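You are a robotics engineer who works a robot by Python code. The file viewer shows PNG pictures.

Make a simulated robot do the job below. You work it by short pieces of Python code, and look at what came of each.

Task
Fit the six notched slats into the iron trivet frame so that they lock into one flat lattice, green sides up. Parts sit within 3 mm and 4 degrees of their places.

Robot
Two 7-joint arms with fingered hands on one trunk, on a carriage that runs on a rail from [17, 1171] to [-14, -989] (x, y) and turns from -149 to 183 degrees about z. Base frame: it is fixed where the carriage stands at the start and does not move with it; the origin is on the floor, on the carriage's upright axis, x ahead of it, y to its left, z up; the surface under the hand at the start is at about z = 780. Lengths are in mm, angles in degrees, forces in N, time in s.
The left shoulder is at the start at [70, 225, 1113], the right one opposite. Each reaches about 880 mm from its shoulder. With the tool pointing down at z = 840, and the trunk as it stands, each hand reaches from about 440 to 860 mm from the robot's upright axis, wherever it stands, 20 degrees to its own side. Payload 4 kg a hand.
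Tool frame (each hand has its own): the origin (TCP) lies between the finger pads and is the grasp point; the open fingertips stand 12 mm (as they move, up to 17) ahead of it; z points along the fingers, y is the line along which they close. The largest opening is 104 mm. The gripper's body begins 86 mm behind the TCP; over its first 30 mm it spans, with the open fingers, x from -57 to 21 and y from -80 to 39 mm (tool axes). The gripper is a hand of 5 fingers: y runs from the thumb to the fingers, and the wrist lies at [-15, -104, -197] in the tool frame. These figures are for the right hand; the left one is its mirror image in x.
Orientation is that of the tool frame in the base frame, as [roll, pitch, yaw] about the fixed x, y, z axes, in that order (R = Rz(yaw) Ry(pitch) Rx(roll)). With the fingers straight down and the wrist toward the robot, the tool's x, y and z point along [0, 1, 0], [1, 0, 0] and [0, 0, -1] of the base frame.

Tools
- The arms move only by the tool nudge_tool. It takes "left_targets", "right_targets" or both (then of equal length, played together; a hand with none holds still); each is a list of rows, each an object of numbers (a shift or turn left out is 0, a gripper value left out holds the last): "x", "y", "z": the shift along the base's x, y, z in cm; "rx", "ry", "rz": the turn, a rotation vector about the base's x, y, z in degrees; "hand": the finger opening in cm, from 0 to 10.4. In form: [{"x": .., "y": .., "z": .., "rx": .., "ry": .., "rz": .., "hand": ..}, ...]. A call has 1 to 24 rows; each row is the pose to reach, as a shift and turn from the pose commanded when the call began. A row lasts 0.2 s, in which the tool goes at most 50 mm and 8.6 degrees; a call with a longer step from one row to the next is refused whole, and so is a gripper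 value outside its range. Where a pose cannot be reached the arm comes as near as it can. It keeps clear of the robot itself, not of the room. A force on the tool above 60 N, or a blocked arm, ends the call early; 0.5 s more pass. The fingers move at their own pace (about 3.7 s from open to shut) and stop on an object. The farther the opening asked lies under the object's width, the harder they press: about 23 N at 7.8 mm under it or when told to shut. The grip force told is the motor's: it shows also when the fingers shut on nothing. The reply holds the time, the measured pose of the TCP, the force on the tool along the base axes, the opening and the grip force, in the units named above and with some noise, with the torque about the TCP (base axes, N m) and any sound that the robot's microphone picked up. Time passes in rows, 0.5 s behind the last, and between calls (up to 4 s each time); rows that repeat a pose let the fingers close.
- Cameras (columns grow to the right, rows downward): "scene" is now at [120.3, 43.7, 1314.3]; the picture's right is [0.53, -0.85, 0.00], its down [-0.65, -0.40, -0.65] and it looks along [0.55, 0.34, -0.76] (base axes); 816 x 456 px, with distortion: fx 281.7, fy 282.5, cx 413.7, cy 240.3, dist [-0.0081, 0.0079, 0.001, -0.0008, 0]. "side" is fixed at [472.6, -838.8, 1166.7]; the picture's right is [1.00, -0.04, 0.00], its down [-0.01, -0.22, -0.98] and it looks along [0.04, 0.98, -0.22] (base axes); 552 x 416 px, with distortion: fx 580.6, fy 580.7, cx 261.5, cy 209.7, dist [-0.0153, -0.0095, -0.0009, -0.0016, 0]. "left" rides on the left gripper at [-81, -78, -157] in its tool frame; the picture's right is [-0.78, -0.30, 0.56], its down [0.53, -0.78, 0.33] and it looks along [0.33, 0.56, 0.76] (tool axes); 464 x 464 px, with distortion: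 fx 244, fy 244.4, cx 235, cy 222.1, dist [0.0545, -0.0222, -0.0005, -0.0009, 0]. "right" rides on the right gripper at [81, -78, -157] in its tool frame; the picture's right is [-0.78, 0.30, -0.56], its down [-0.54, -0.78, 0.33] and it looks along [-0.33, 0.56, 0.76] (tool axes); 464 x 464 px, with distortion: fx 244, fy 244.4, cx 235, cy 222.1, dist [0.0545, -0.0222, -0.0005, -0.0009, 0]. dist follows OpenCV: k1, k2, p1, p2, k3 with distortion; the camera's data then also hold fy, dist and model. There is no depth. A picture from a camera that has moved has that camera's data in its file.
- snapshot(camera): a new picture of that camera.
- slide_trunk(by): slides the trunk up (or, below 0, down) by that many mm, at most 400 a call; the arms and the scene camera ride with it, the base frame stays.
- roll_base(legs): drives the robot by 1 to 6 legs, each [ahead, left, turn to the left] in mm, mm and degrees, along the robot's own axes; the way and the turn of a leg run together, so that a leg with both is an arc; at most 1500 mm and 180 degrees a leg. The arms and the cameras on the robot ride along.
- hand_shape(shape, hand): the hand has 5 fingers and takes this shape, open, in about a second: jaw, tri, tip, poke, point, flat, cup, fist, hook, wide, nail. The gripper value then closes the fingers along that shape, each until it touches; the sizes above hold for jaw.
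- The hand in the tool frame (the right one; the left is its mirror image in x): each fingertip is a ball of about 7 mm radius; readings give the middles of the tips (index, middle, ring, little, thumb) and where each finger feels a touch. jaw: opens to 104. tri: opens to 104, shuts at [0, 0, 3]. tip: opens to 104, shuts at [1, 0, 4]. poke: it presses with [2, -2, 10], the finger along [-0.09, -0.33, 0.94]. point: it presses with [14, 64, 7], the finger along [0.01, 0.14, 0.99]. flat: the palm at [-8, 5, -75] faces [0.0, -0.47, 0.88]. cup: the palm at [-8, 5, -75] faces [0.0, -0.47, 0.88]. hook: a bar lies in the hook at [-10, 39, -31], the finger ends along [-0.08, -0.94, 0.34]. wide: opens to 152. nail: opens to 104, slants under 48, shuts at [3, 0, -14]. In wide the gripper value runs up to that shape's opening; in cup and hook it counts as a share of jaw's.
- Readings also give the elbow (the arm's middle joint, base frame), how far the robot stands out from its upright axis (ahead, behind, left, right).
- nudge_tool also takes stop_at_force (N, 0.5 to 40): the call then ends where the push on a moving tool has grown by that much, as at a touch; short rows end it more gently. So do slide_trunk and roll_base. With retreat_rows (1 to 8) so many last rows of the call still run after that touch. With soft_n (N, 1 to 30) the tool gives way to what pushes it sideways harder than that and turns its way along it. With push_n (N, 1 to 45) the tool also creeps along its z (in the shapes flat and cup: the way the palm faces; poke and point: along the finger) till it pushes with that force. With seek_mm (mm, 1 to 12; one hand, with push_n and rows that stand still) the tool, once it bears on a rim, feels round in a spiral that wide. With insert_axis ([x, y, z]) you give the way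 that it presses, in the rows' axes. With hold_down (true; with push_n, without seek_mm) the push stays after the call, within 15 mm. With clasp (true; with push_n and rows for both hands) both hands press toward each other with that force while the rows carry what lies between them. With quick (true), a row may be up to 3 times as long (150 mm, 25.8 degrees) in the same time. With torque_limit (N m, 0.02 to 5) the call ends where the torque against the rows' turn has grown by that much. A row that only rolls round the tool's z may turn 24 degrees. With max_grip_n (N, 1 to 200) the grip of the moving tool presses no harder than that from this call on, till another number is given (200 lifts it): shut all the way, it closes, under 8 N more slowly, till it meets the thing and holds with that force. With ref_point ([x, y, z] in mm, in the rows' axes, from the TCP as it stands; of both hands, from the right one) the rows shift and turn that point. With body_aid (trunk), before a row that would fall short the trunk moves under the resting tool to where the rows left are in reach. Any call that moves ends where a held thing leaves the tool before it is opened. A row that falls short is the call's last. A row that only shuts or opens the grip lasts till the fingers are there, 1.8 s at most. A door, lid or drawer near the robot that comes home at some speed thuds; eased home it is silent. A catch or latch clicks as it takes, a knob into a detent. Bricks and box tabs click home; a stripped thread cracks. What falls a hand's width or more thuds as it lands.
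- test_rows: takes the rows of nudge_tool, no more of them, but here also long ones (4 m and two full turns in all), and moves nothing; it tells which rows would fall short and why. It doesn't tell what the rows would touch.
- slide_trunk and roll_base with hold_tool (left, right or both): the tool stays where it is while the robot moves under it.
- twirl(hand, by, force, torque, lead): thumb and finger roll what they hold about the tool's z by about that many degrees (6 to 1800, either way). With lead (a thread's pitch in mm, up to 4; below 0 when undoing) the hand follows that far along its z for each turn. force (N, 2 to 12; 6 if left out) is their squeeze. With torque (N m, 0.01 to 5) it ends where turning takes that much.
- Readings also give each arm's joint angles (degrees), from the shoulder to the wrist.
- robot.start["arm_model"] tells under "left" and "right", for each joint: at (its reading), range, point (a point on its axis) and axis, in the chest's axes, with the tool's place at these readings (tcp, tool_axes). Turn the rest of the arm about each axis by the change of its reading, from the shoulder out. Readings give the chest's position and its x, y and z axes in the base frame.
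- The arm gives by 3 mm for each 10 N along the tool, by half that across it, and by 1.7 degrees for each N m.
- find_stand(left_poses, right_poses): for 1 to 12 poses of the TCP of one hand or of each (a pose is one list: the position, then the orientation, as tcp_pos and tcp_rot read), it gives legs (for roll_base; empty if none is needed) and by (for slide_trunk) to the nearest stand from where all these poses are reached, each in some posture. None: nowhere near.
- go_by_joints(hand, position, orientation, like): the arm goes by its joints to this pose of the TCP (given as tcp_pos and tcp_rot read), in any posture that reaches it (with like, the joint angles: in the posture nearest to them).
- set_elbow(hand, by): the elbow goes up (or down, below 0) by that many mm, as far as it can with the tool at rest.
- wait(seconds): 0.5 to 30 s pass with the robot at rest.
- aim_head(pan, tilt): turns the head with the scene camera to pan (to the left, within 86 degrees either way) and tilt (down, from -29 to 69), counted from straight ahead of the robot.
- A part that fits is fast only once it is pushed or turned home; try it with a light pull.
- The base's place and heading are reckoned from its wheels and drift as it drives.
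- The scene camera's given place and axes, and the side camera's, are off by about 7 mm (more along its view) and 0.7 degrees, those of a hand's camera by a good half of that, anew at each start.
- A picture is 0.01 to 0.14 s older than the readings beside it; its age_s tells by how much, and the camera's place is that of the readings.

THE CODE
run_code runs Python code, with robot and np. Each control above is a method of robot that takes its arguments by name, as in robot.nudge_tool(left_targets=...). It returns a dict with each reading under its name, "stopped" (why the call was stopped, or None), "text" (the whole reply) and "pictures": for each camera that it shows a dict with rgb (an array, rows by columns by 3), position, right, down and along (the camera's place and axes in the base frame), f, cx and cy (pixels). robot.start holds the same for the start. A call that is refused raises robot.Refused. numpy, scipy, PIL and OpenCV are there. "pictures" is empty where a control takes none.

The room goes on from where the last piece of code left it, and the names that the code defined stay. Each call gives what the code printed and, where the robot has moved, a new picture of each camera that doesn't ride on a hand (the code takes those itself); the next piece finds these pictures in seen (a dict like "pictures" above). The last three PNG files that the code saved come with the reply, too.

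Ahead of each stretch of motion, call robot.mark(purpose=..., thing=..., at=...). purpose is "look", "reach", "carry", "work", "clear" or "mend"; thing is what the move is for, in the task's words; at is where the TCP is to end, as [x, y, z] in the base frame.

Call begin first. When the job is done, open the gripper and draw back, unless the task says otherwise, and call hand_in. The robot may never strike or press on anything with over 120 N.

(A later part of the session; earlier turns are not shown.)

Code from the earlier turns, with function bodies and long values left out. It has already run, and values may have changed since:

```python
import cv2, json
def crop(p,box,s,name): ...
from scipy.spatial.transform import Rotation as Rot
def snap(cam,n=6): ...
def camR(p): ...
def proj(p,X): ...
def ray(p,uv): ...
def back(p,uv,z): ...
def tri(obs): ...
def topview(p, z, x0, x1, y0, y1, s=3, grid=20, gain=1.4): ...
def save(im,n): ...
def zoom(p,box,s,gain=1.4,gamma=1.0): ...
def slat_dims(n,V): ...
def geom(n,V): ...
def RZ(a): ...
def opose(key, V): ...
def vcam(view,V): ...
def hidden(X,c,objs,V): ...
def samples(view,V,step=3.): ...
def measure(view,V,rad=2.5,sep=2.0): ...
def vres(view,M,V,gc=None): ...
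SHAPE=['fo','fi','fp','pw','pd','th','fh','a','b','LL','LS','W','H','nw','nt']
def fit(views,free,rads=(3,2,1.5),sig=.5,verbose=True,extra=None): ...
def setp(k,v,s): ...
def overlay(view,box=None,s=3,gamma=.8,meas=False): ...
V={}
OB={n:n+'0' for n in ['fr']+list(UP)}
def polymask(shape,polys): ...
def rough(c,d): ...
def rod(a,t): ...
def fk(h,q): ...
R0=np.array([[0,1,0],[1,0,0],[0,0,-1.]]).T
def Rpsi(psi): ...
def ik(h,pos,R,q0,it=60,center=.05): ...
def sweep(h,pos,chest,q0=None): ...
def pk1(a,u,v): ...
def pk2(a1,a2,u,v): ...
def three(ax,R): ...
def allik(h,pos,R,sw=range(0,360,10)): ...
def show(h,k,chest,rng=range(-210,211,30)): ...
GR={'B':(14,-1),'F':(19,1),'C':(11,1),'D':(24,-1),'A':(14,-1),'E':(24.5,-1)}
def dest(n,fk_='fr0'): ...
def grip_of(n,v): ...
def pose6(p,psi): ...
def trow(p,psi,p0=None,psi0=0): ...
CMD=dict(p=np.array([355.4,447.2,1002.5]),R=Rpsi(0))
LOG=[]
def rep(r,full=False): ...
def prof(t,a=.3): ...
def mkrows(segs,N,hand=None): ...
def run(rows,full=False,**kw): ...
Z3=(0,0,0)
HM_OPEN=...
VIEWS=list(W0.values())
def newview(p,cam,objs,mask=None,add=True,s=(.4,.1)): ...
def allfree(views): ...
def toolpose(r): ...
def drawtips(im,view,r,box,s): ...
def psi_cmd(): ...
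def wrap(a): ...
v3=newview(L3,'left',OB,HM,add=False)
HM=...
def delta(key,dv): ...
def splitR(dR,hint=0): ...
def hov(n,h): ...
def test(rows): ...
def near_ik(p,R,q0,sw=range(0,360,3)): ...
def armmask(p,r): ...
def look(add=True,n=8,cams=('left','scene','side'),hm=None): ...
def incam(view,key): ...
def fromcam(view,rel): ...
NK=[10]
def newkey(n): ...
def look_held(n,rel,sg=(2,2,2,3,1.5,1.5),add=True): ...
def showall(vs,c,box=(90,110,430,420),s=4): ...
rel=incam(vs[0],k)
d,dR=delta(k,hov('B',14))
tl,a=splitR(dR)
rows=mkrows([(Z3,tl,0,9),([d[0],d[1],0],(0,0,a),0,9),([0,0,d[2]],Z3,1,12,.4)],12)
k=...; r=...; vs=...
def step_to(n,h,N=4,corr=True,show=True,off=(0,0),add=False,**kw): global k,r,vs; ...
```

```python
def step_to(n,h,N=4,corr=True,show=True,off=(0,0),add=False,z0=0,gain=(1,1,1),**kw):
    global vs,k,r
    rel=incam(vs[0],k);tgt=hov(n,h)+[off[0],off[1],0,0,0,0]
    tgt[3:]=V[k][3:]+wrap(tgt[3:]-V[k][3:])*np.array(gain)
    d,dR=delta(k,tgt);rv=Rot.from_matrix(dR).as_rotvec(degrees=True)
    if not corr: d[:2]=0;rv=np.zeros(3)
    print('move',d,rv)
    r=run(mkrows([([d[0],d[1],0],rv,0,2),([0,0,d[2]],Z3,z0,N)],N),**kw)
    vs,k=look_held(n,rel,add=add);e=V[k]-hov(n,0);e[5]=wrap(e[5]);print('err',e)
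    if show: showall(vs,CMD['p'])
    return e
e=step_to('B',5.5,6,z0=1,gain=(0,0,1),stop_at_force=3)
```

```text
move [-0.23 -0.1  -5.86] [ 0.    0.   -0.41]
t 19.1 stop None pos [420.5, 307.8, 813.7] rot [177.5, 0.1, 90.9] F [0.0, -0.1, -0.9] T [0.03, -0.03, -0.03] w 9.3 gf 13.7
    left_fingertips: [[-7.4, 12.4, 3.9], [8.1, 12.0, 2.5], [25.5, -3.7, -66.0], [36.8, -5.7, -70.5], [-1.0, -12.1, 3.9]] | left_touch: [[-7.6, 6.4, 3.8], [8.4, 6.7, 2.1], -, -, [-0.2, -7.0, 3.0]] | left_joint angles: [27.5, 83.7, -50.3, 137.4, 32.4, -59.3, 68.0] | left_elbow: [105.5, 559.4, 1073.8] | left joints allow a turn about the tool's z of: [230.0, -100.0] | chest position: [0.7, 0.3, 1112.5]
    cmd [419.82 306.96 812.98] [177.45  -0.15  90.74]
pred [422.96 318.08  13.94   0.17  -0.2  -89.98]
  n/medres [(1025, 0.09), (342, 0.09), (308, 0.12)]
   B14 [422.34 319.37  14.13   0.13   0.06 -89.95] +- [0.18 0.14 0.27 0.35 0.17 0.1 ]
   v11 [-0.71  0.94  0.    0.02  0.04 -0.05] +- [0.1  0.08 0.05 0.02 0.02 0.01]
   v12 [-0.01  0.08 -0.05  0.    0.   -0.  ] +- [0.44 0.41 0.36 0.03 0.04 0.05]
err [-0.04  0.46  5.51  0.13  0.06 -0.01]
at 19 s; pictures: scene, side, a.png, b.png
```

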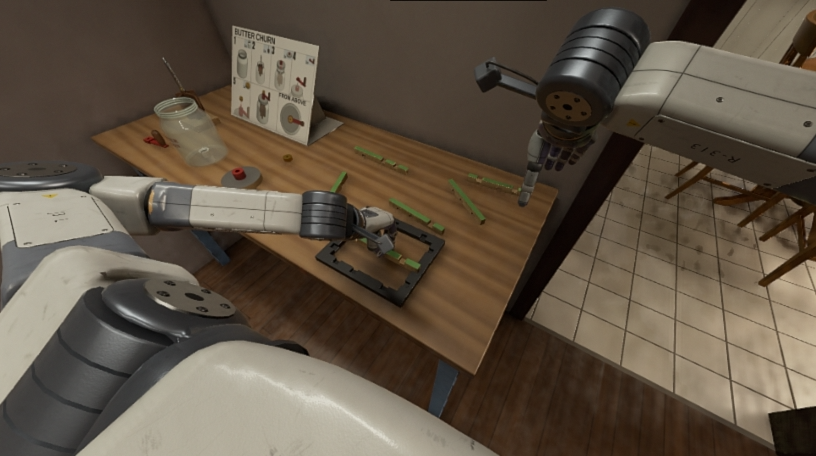

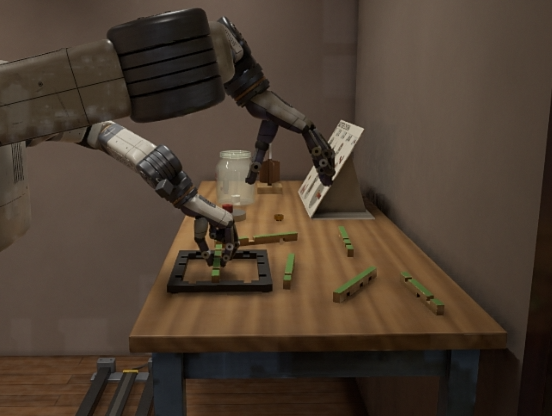

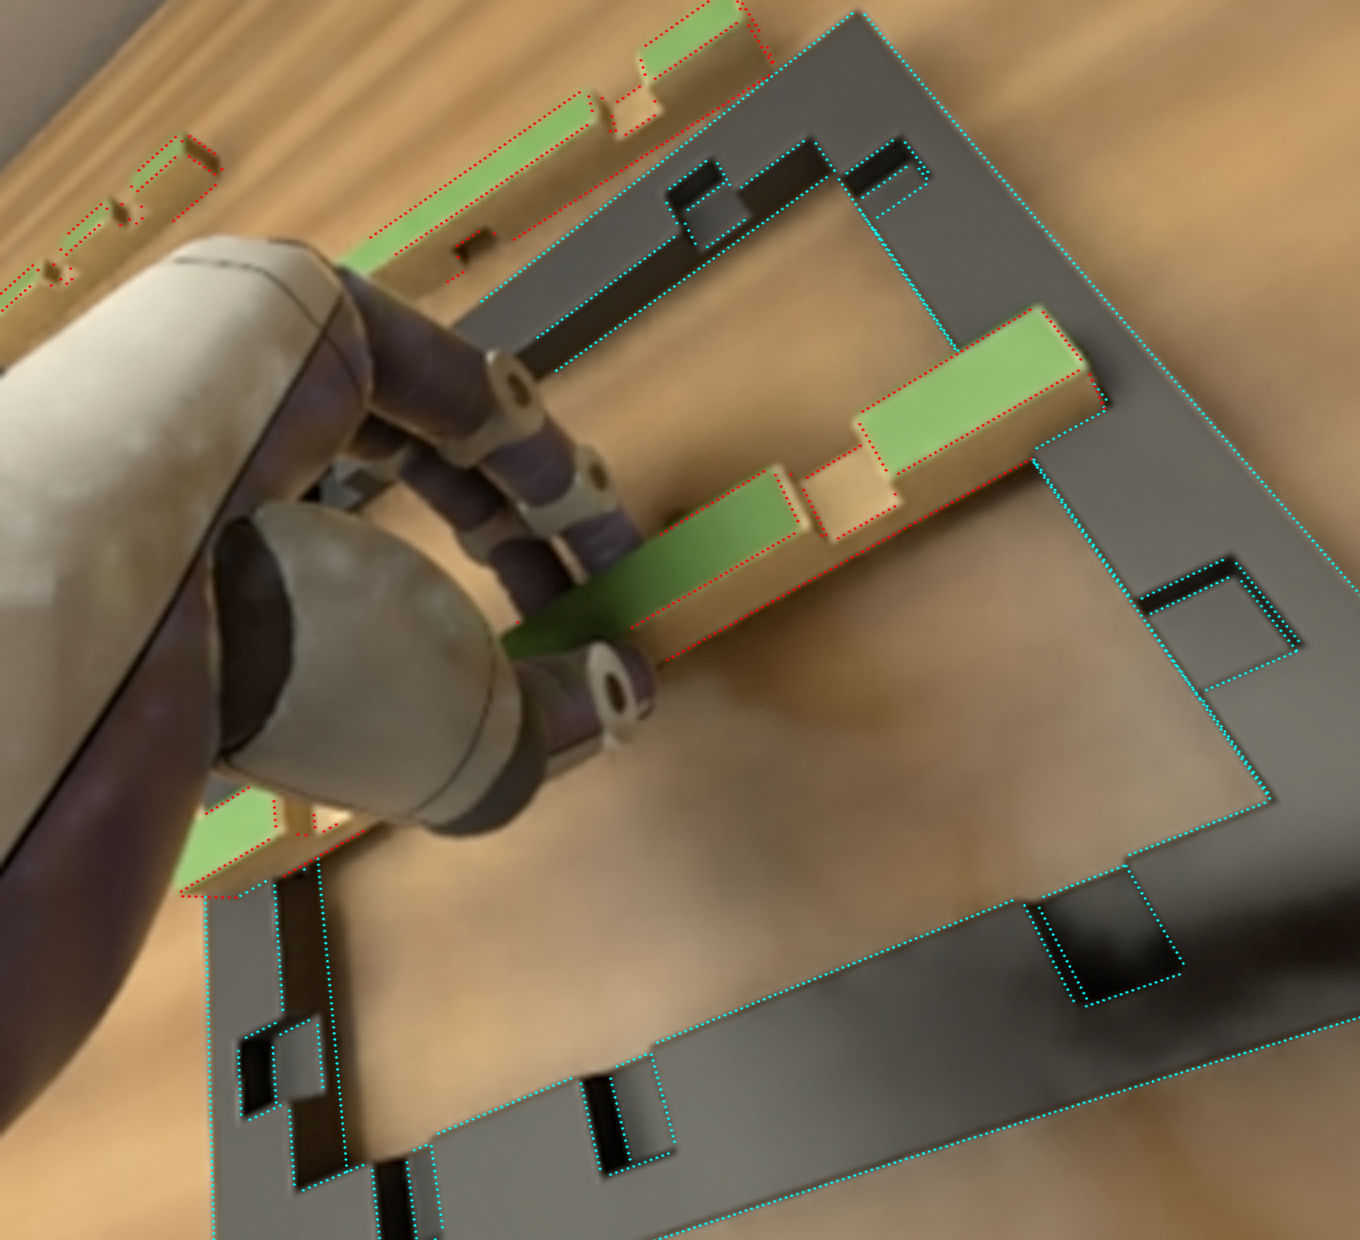

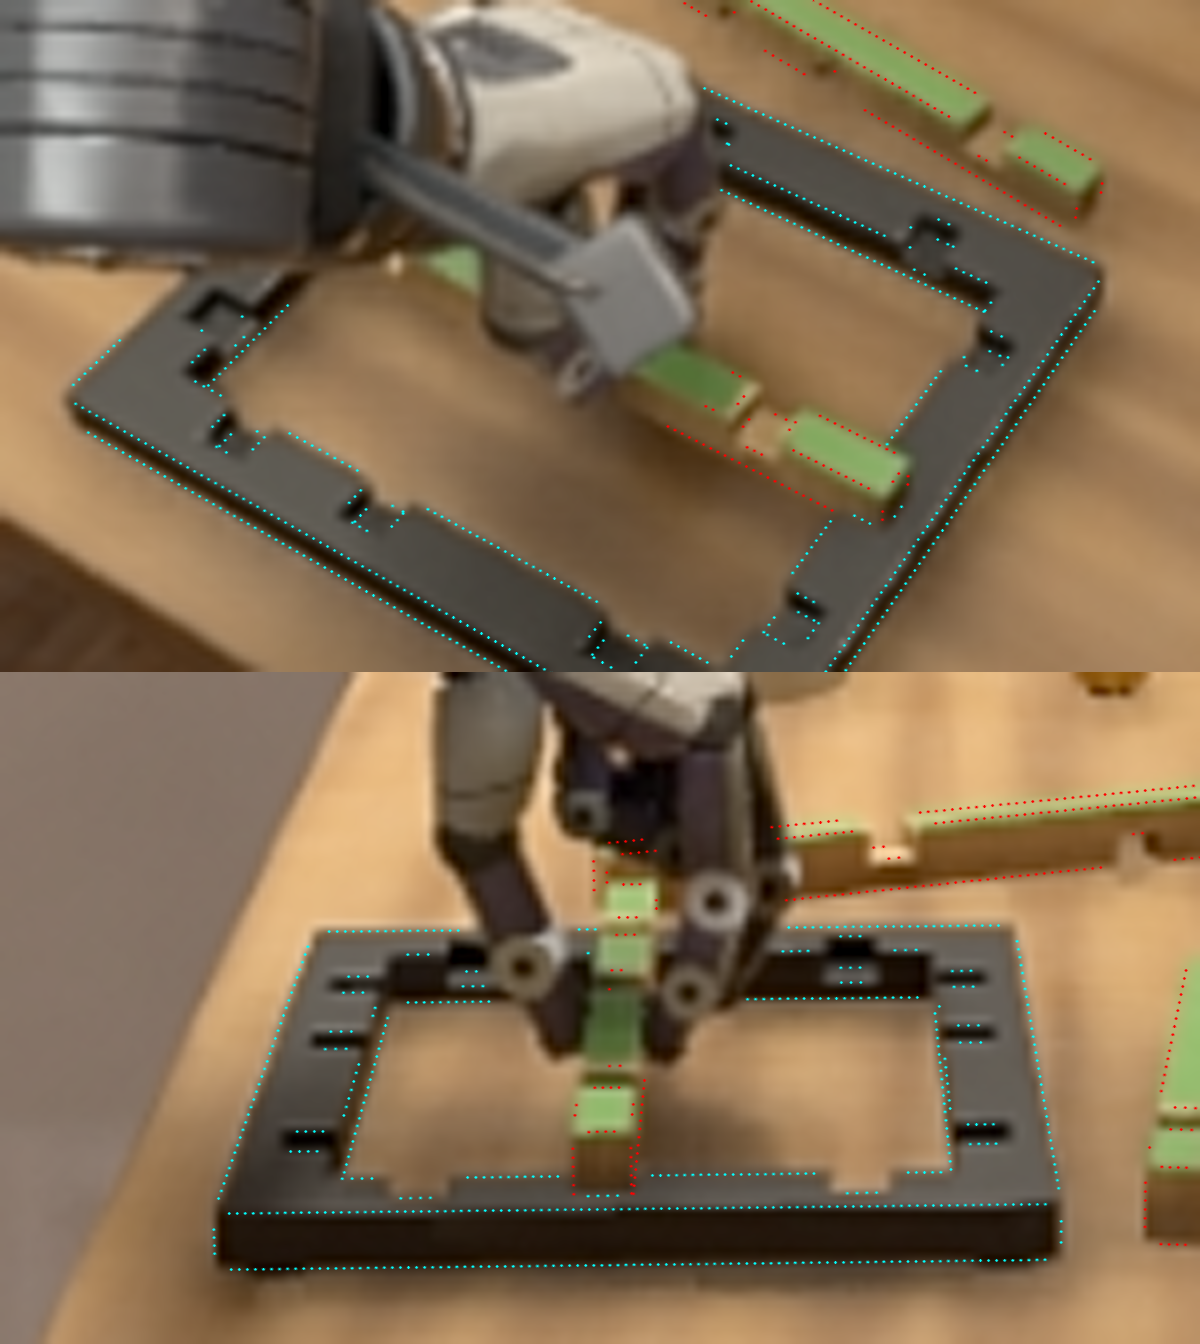

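```python
robot.mark(purpose='work',thing='long slat with three top notches',at=[float(x) for x in CMD['p']-[0,0,5.5]])
e=step_to('B',-2,5,gain=(0,0,0),stop_at_force=5,add=True)
print(r['text'][:300])
```

```text
move [ 0.04 -0.46 -7.51] [0. 0. 0.]
t 20.3 stop None pos [419.4, 307.5, 807.6] rot [177.5, 0.1, 90.8] F [0.1, 0.5, 4.4] T [-0.01, 0.02, -0.01] w 9.8 gf 14.1
    left_fingertips: [[-7.4, 12.4, 3.9], [8.1, 12.0, 2.5], [25.5, -3.7, -66.0], [36.8, -5.7, -70.5], [-1.0, -12.1, 3.9]] | left_touch: [[-8.0, 6.9, 4.4], [9.1, 7.5, 3.1], -, -, [-0.2, -6.8, 2.7]] | left_joint angles: [26.8, 83.2, -50.7, 136.9, 31.1, -58.9, 68.4] | left_elbow: [104.9, 559.3, 1069.5] | left joints allow a turn about the tool's z of: [230.0, -100.0] | chest position: [0.4, 0.1, 1112.6]
    cmd [419.86 306.5  805.47] [177.45  -0.15  90.74]
pred [422.47 319.38   9.22   0.27   0.08 -89.89]
  n/medres [(1042, 0.1), (339, 0.09), (308, 0.11)]
   B15 [422.48 319.02   8.88  -0.01  -0.07 -89.95] +- [0.18 0.13 0.27 0.35 0.18 0.11]
   v13 [ 0.42  0.2   0.27 -0.05 -0.06 -0.05] +- [0.1  0.08 0.05 0.01 0.02 0.01]
   v14 [ 0.02  0.02 -0.07 -0.    0.   -0.01] +- [0.44 0.41 0.36 0.03 0.04 0.05]
err [ 0.1   0.11  0.26 -0.01 -0.07 -0.01]
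time_s: 20.3
left_tcp_pos: [419.4, 307.5, 807.6]
left_tcp_rot: [177.5, 0.1, 90.8]
left_contact_force: [0.1, 0.5, 4.4]
left_torque: [-0.01, 0.02, -0.01]
left_grip_width: 9.8
left_grip_force: 14.1
left_shape: tri
left_fingertips: [[-7.4, 12.4, 3.9], [8.1, 12.0, 2.5], [25.5, -3.7, -66.0], [36.8, -5.7,
at 20 s; pictures: scene, side, a.png, b.png
```

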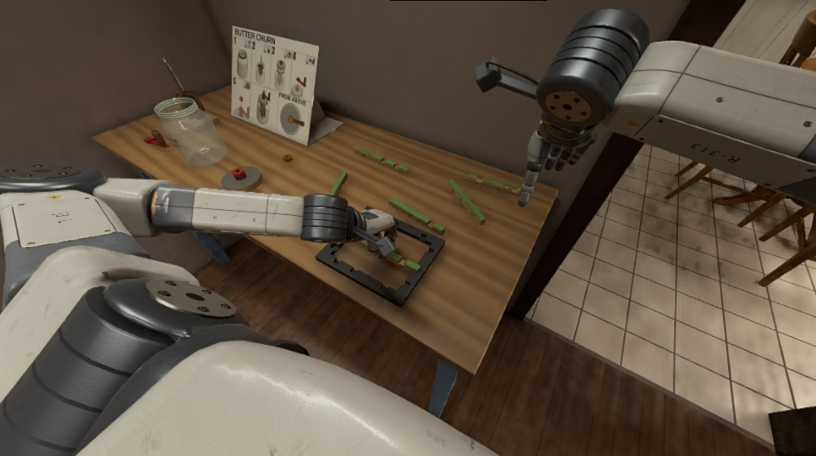

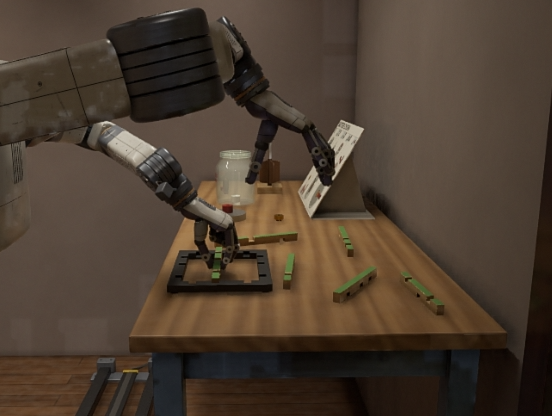

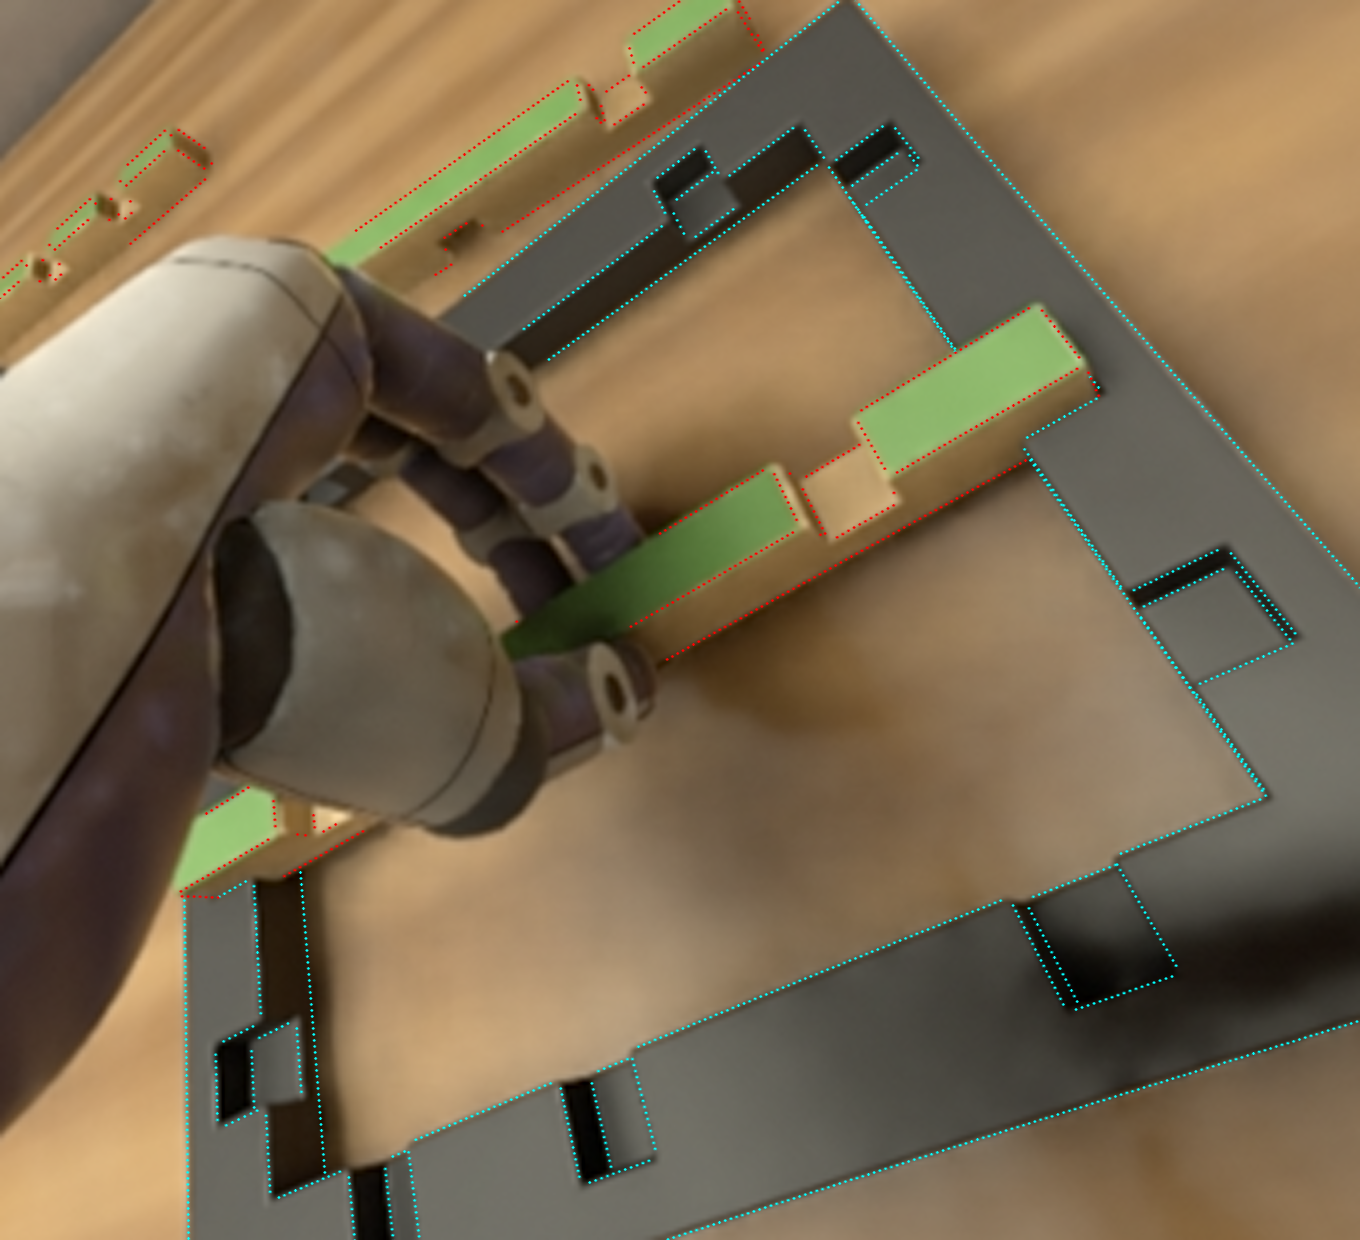

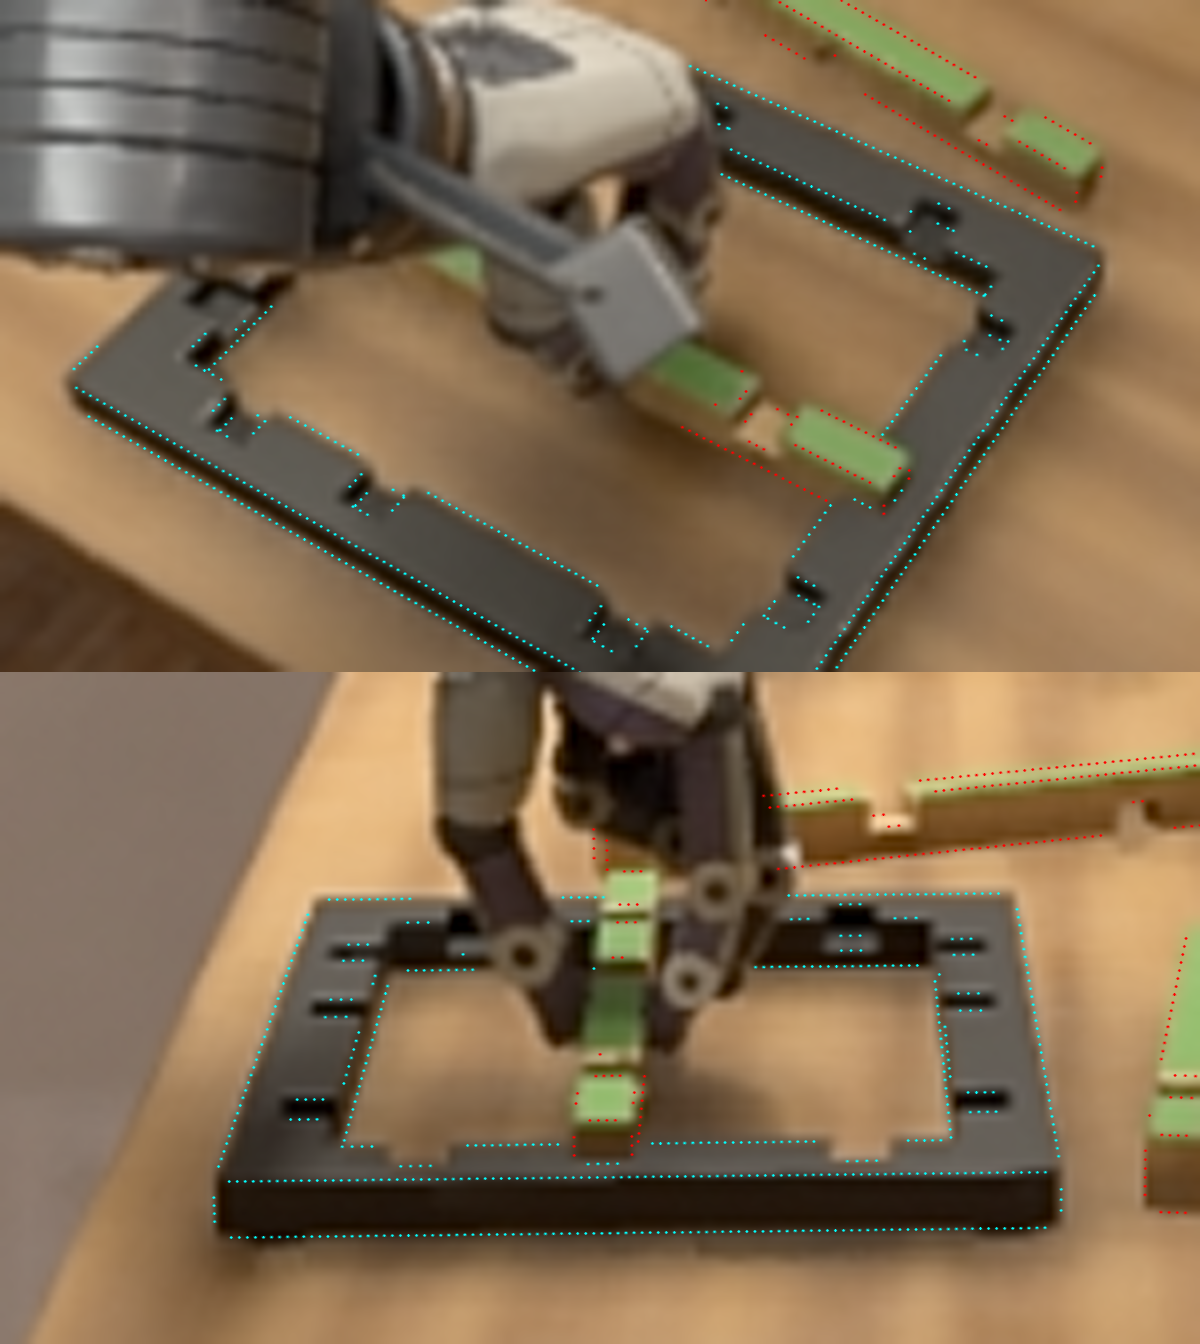

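```python
NAME={'B':'long slat with three top notches','F':'short slat with two top notches','C':'long slat with two top notches','D':'short slat with one top notch','A':'long slat with one top notch','E':'short slat with no top notch'}
TILT=Rot.from_euler('y',-2.4,degrees=True).as_matrix()
def Rgrip(psi): return RZ(psi)@TILT@R0
def fl(v): return [float(x) for x in v]
def release(n,w=24,up=30):
    robot.mark(purpose='clear',thing=NAME[n],at=fl(CMD['p']+[0,0,up+1.5]))
    return run(mkrows([([0,0,1.5],Z3,0,2),([0,0,up],Z3,3,7)],7,hand=w))
def grip_pose(n):
    p,psi=grip_of(n,V[OB[n]]);psi+=.7
    return p+RZ(psi)@[-.8,0,0],psi
p,psi=grip_pose('F');print(p,psi)
r=release('B')
d=p+[0,0,28]-CMD['p'];tl,a=splitR(Rgrip(psi)@CMD['R'].T)
segs=[(Z3,tl,0,12),([0,0,20],Z3,0,5),([d[0],d[1],0],(0,0,a),0,14),([0,0,d[2]-20],Z3,9,16)]
if test(mkrows(segs+[([0,0,-28],Z3,16,20)],20)):
    robot.mark(purpose='reach',thing=NAME['F'],at=fl(p))
    r=run(mkrows(segs,16,hand=24))
    setp('Bp',hov('B',0),[.7,.7,1,.5,.3,.4]);OB['B']='Bp'
    vs=look(hm=HM_OPEN);fit(vs,['Bp',vs[0]['ck'][1],vs[1]['ck'][1]],rads=(4,3,2,1.5));showall(vs,CMD['p'])
```

```text
[804.05 190.15 797.47] 5.751417534172259
t 23.7 stop None pos [420.3, 307.1, 837.6] rot [177.6, 0.1, 90.8] F [0.4, 0.5, 0.3] T [-0.03, 0.01, 0.0] w 25.0 gf 0.1
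    left_fingertips: [[-9.3, 19.3, 3.8], [8.8, 19.2, 2.9], [24.7, -6.8, -56.0], [36.8, -8.9, -61.6], [0.1, -19.8, 3.6]] | left_joint angles: [29.8, 85.2, -47.9, 139.0, 37.5, -61.1, 66.2] | left_elbow: [104.6, 563.4, 1083.8] | left joints allow a turn about the tool's z of: [230.0, -50.0] | chest position: [0.8, 0.3, 1112.5]
    cmd [419.86 306.5  836.97] [177.45  -0.15  90.74]
every row is in reach
t 27.2 stop None pos [804.7, 189.8, 826.9] rot [177.6, -0.1, 95.7] F [0.1, 0.7, -0.1] T [0.01, -0.06, 0.01] w 25.0 gf 0.1
    left_fingertips: [[-9.3, 19.3, 3.8], [8.8, 19.2, 2.9], [24.7, -6.8, -56.0], [36.8, -8.9, -61.6], [0.1, -19.8, 3.6]] | left_joint angles: [69.1, 14.1, -53.6, 43.0, 34.4, -59.6, 31.1] | left_elbow: [382.0, 294.1, 1005.1] | left joints allow a turn about the tool's z of: [40.0, -40.0] | chest position: [0.8, 0.3, 1112.5]
    cmd [804.05 190.15 825.47] [177.6   -0.    95.75]
  n/medres [(300, 0.08), (257, 0.08), (354, 0.13)]
   Bp [422.42 318.98   8.75   0.     0.04 -89.9 ] +- [0.32 0.56 0.4  0.48 0.23 0.25]
   v15 [-1.2   0.44  0.14 -0.01  0.06 -0.1 ] +- [0.19 0.25 0.19 0.07 0.05 0.04]
   v16 [-0.01  0.   -0.02  0.01  0.   -0.01] +- [0.45 0.42 0.39 0.04 0.04 0.06]
at 27 s; pictures: scene, side, a.png, b.png
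```

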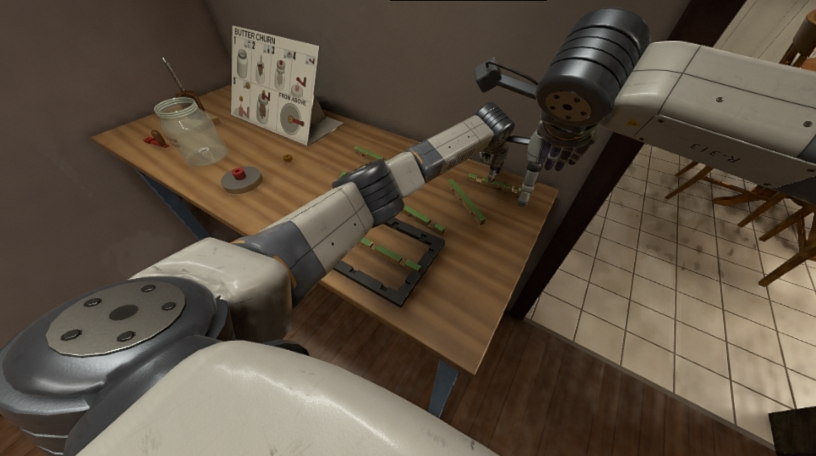

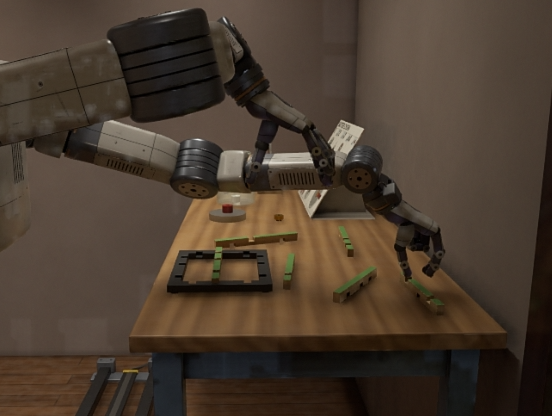

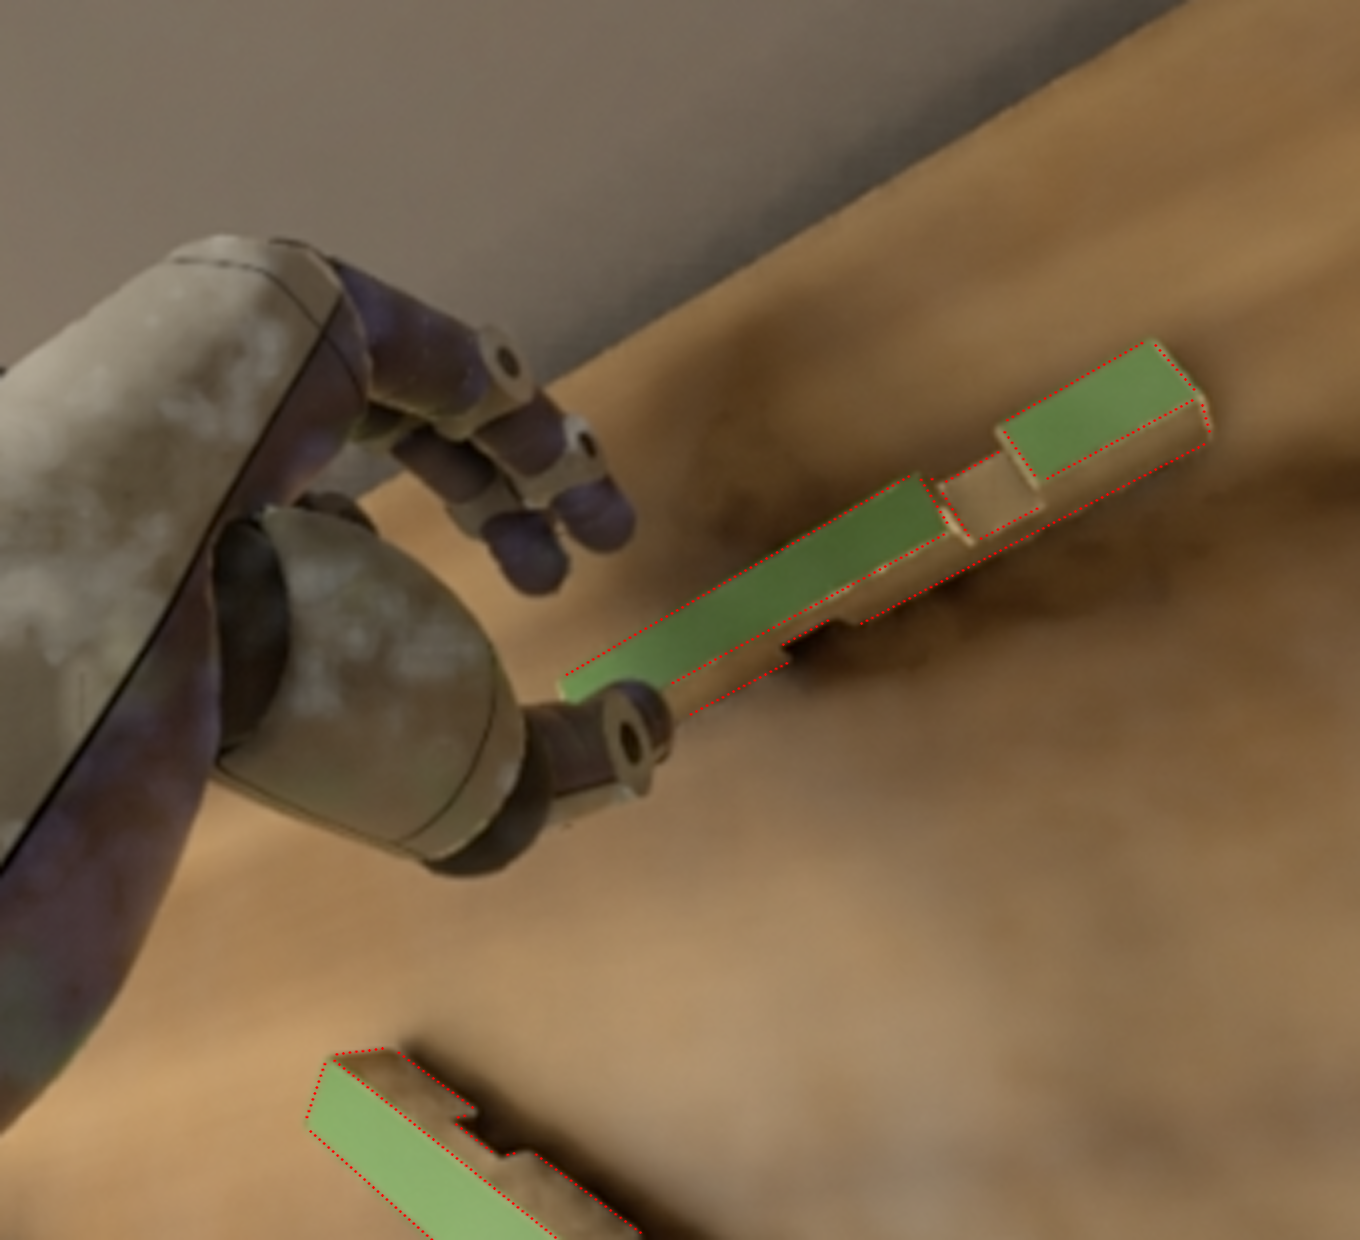

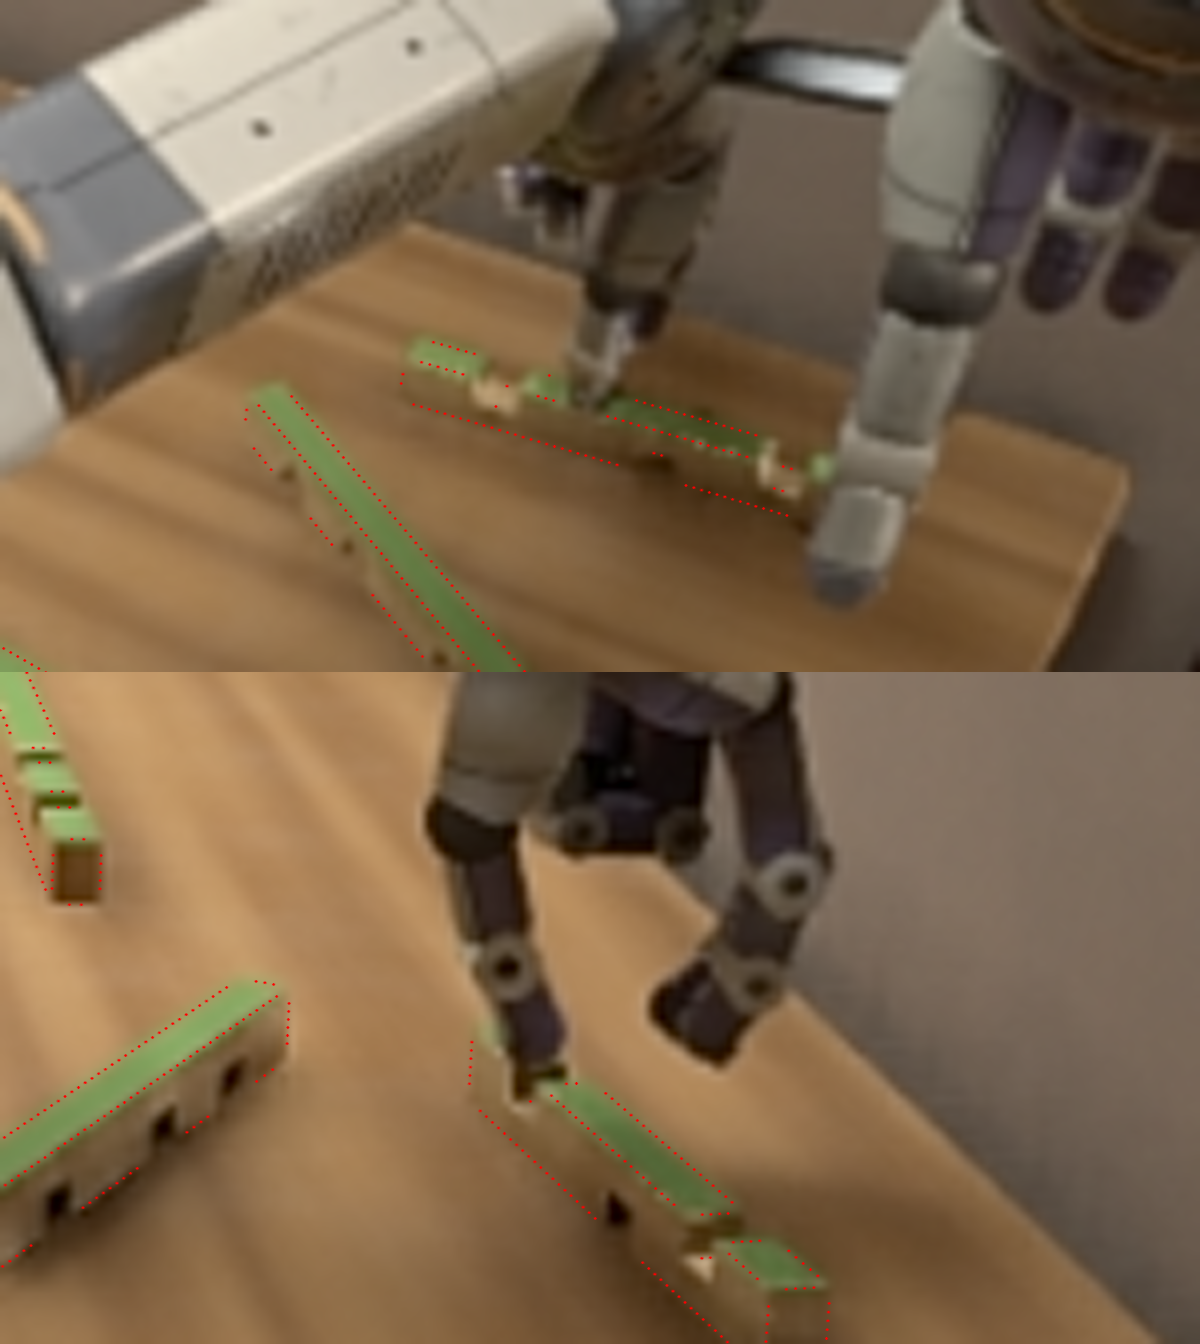

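```python
def down_and_grip(n):
    global vs,k,r
    p,psi=grip_pose(n);d=p-[0,0,.3]-CMD['p'];rv=Rot.from_matrix(Rgrip(psi)@CMD['R'].T).as_rotvec(degrees=True);print(d,rv)
    robot.mark(purpose='reach',thing=NAME[n],at=fl(p))
    r=run(mkrows([([d[0],d[1],0],rv,0,2),([0,0,d[2]],Z3,0,5)],5))
    if r['stopped'] or abs(r['left_contact_force'][2])>3: print('CONTACT');return
    r=run([dict(hand=0)],max_grip_n=14)
    k=newkey(n);setp(k,V[OB[n]],[3,3,.3,3,.3,2]);OB[n]=k;print('was',V[k])
    vs=look(add=False);fit(vs,[k,vs[0]['ck'][1],vs[1]['ck'][1]],rads=(4,3,2,1.5,1.2));showall(vs,CMD['p'])
GR['F']=(20,1)
fit(VIEWS,SHAPE+['zt']+allfree(VIEWS),rads=(1.5,1.2),verbose=['zt','fr0','m_left','F0','LS','LL','a','b'])
down_and_grip('F')
```

```text
n/medres [(466, 0.1), (357, 0.12), (743, 0.08), (227, 0.06), (348, 0.06), (463, 0.09), (344, 0.12), (313, 0.06), (987, 0.09), (451, 0.1), (348, 0.12), (1027, 0.09), (350, 0.09), (318, 0.11), (1039, 0.1), (340, 0.1), (310, 0.11), (300, 0.07), (257, 0.08), (354, 0.12)]
   zt [780.71] +- [1.46]
   fr0 [431.29 318.9    0.     0.     0.    -0.  ] +- [0.6  0.74 0.   0.   0.   0.06]
   m_left [-1.83  2.18  1.3  -0.29 -0.29  0.06] +- [1.02 0.81 1.17 0.06 0.05 0.06]
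   F0 [806.75 170.75   0.     0.     0.    95.02] +- [0.7  0.82 0.   0.   0.   0.1 ]
   LS [179.62] +- [0.25]
   LL [215.8] +- [0.3]
   a [-53.26  -8.9   52.85] +- [0.08 0.1  0.11]
   b [ 65.79  15.72 -66.13] +- [0.11 0.08 0.11]
[  0.15   0.44 -28.56] [-0.   -0.   -0.03]
t 28.6 stop None pos [803.9, 191.7, 795.8] rot [177.6, -0.1, 95.7] F [-0.4, 0.3, -0.1] T [-0.02, -0.01, -0.03] w 25.0 gf 0.0
    left_fingertips: [[-9.3, 19.3, 3.8], [8.8, 19.2, 2.9], [24.7, -6.8, -56.0], [36.8, -8.9, -61.6], [0.1, -19.8, 3.6]] | left_joint angles: [67.2, 13.2, -53.6, 40.4, 33.4, -56.1, 31.0] | left_elbow: [383.7, 287.2, 993.6] | left joints allow a turn about the tool's z of: [30.0, -40.0] | chest position: [0.8, 0.4, 1112.5]
    cmd [804.2  190.59 796.91] [177.6   -0.    95.72]
t 30.1 stop None pos [803.9, 191.4, 795.9] rot [177.6, -0.1, 95.7] F [1.2, -0.4, 0.1] T [-0.03, 0.0, 0.04] w 9.7 gf 13.9
    left_mean force: [0.08, 0.29, 0.11] | left_fingertips: [[-8.8, 12.4, 4.0], [9.1, 13.3, 4.5], [25.2, -7.0, -61.4], [36.2, -7.2, -67.6], [0.4, -10.5, 3.3]] | left_touch: [[-9.1, 8.4, 3.7], [8.1, 8.1, 2.9], -, -, [-0.5, -5.9, 2.2]] | left_joint angles: [67.2, 13.2, -53.6, 40.4, 33.4, -56.1, 31.0] | left_elbow: [383.7, 287.2, 993.6] | left joints allow a turn about the tool's z of: [30.0, -40.0] | chest position: [0.8, 0.3, 1112.5]
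    cmd [804.2  190.59 796.91] [177.6   -0.    95.72]
was [806.75 170.75   0.     0.     0.    95.02]
  n/medres [(246, 0.07), (224, 0.09), (337, 0.13)]
   F16 [807.98 171.03   0.13   2.51   0.18  95.08] +- [0.32 0.36 0.27 0.56 0.25 0.21]
   v17 [-0.07 -0.08  0.08  0.02  0.03 -0.04] +- [0.31 0.32 0.35 0.08 0.06 0.07]
   v18 [ 0.   -0.02  0.   -0.    0.   -0.02] +- [0.45 0.43 0.4  0.04 0.04 0.07]
at 30 s; pictures: scene, side, a.png, b.png
```

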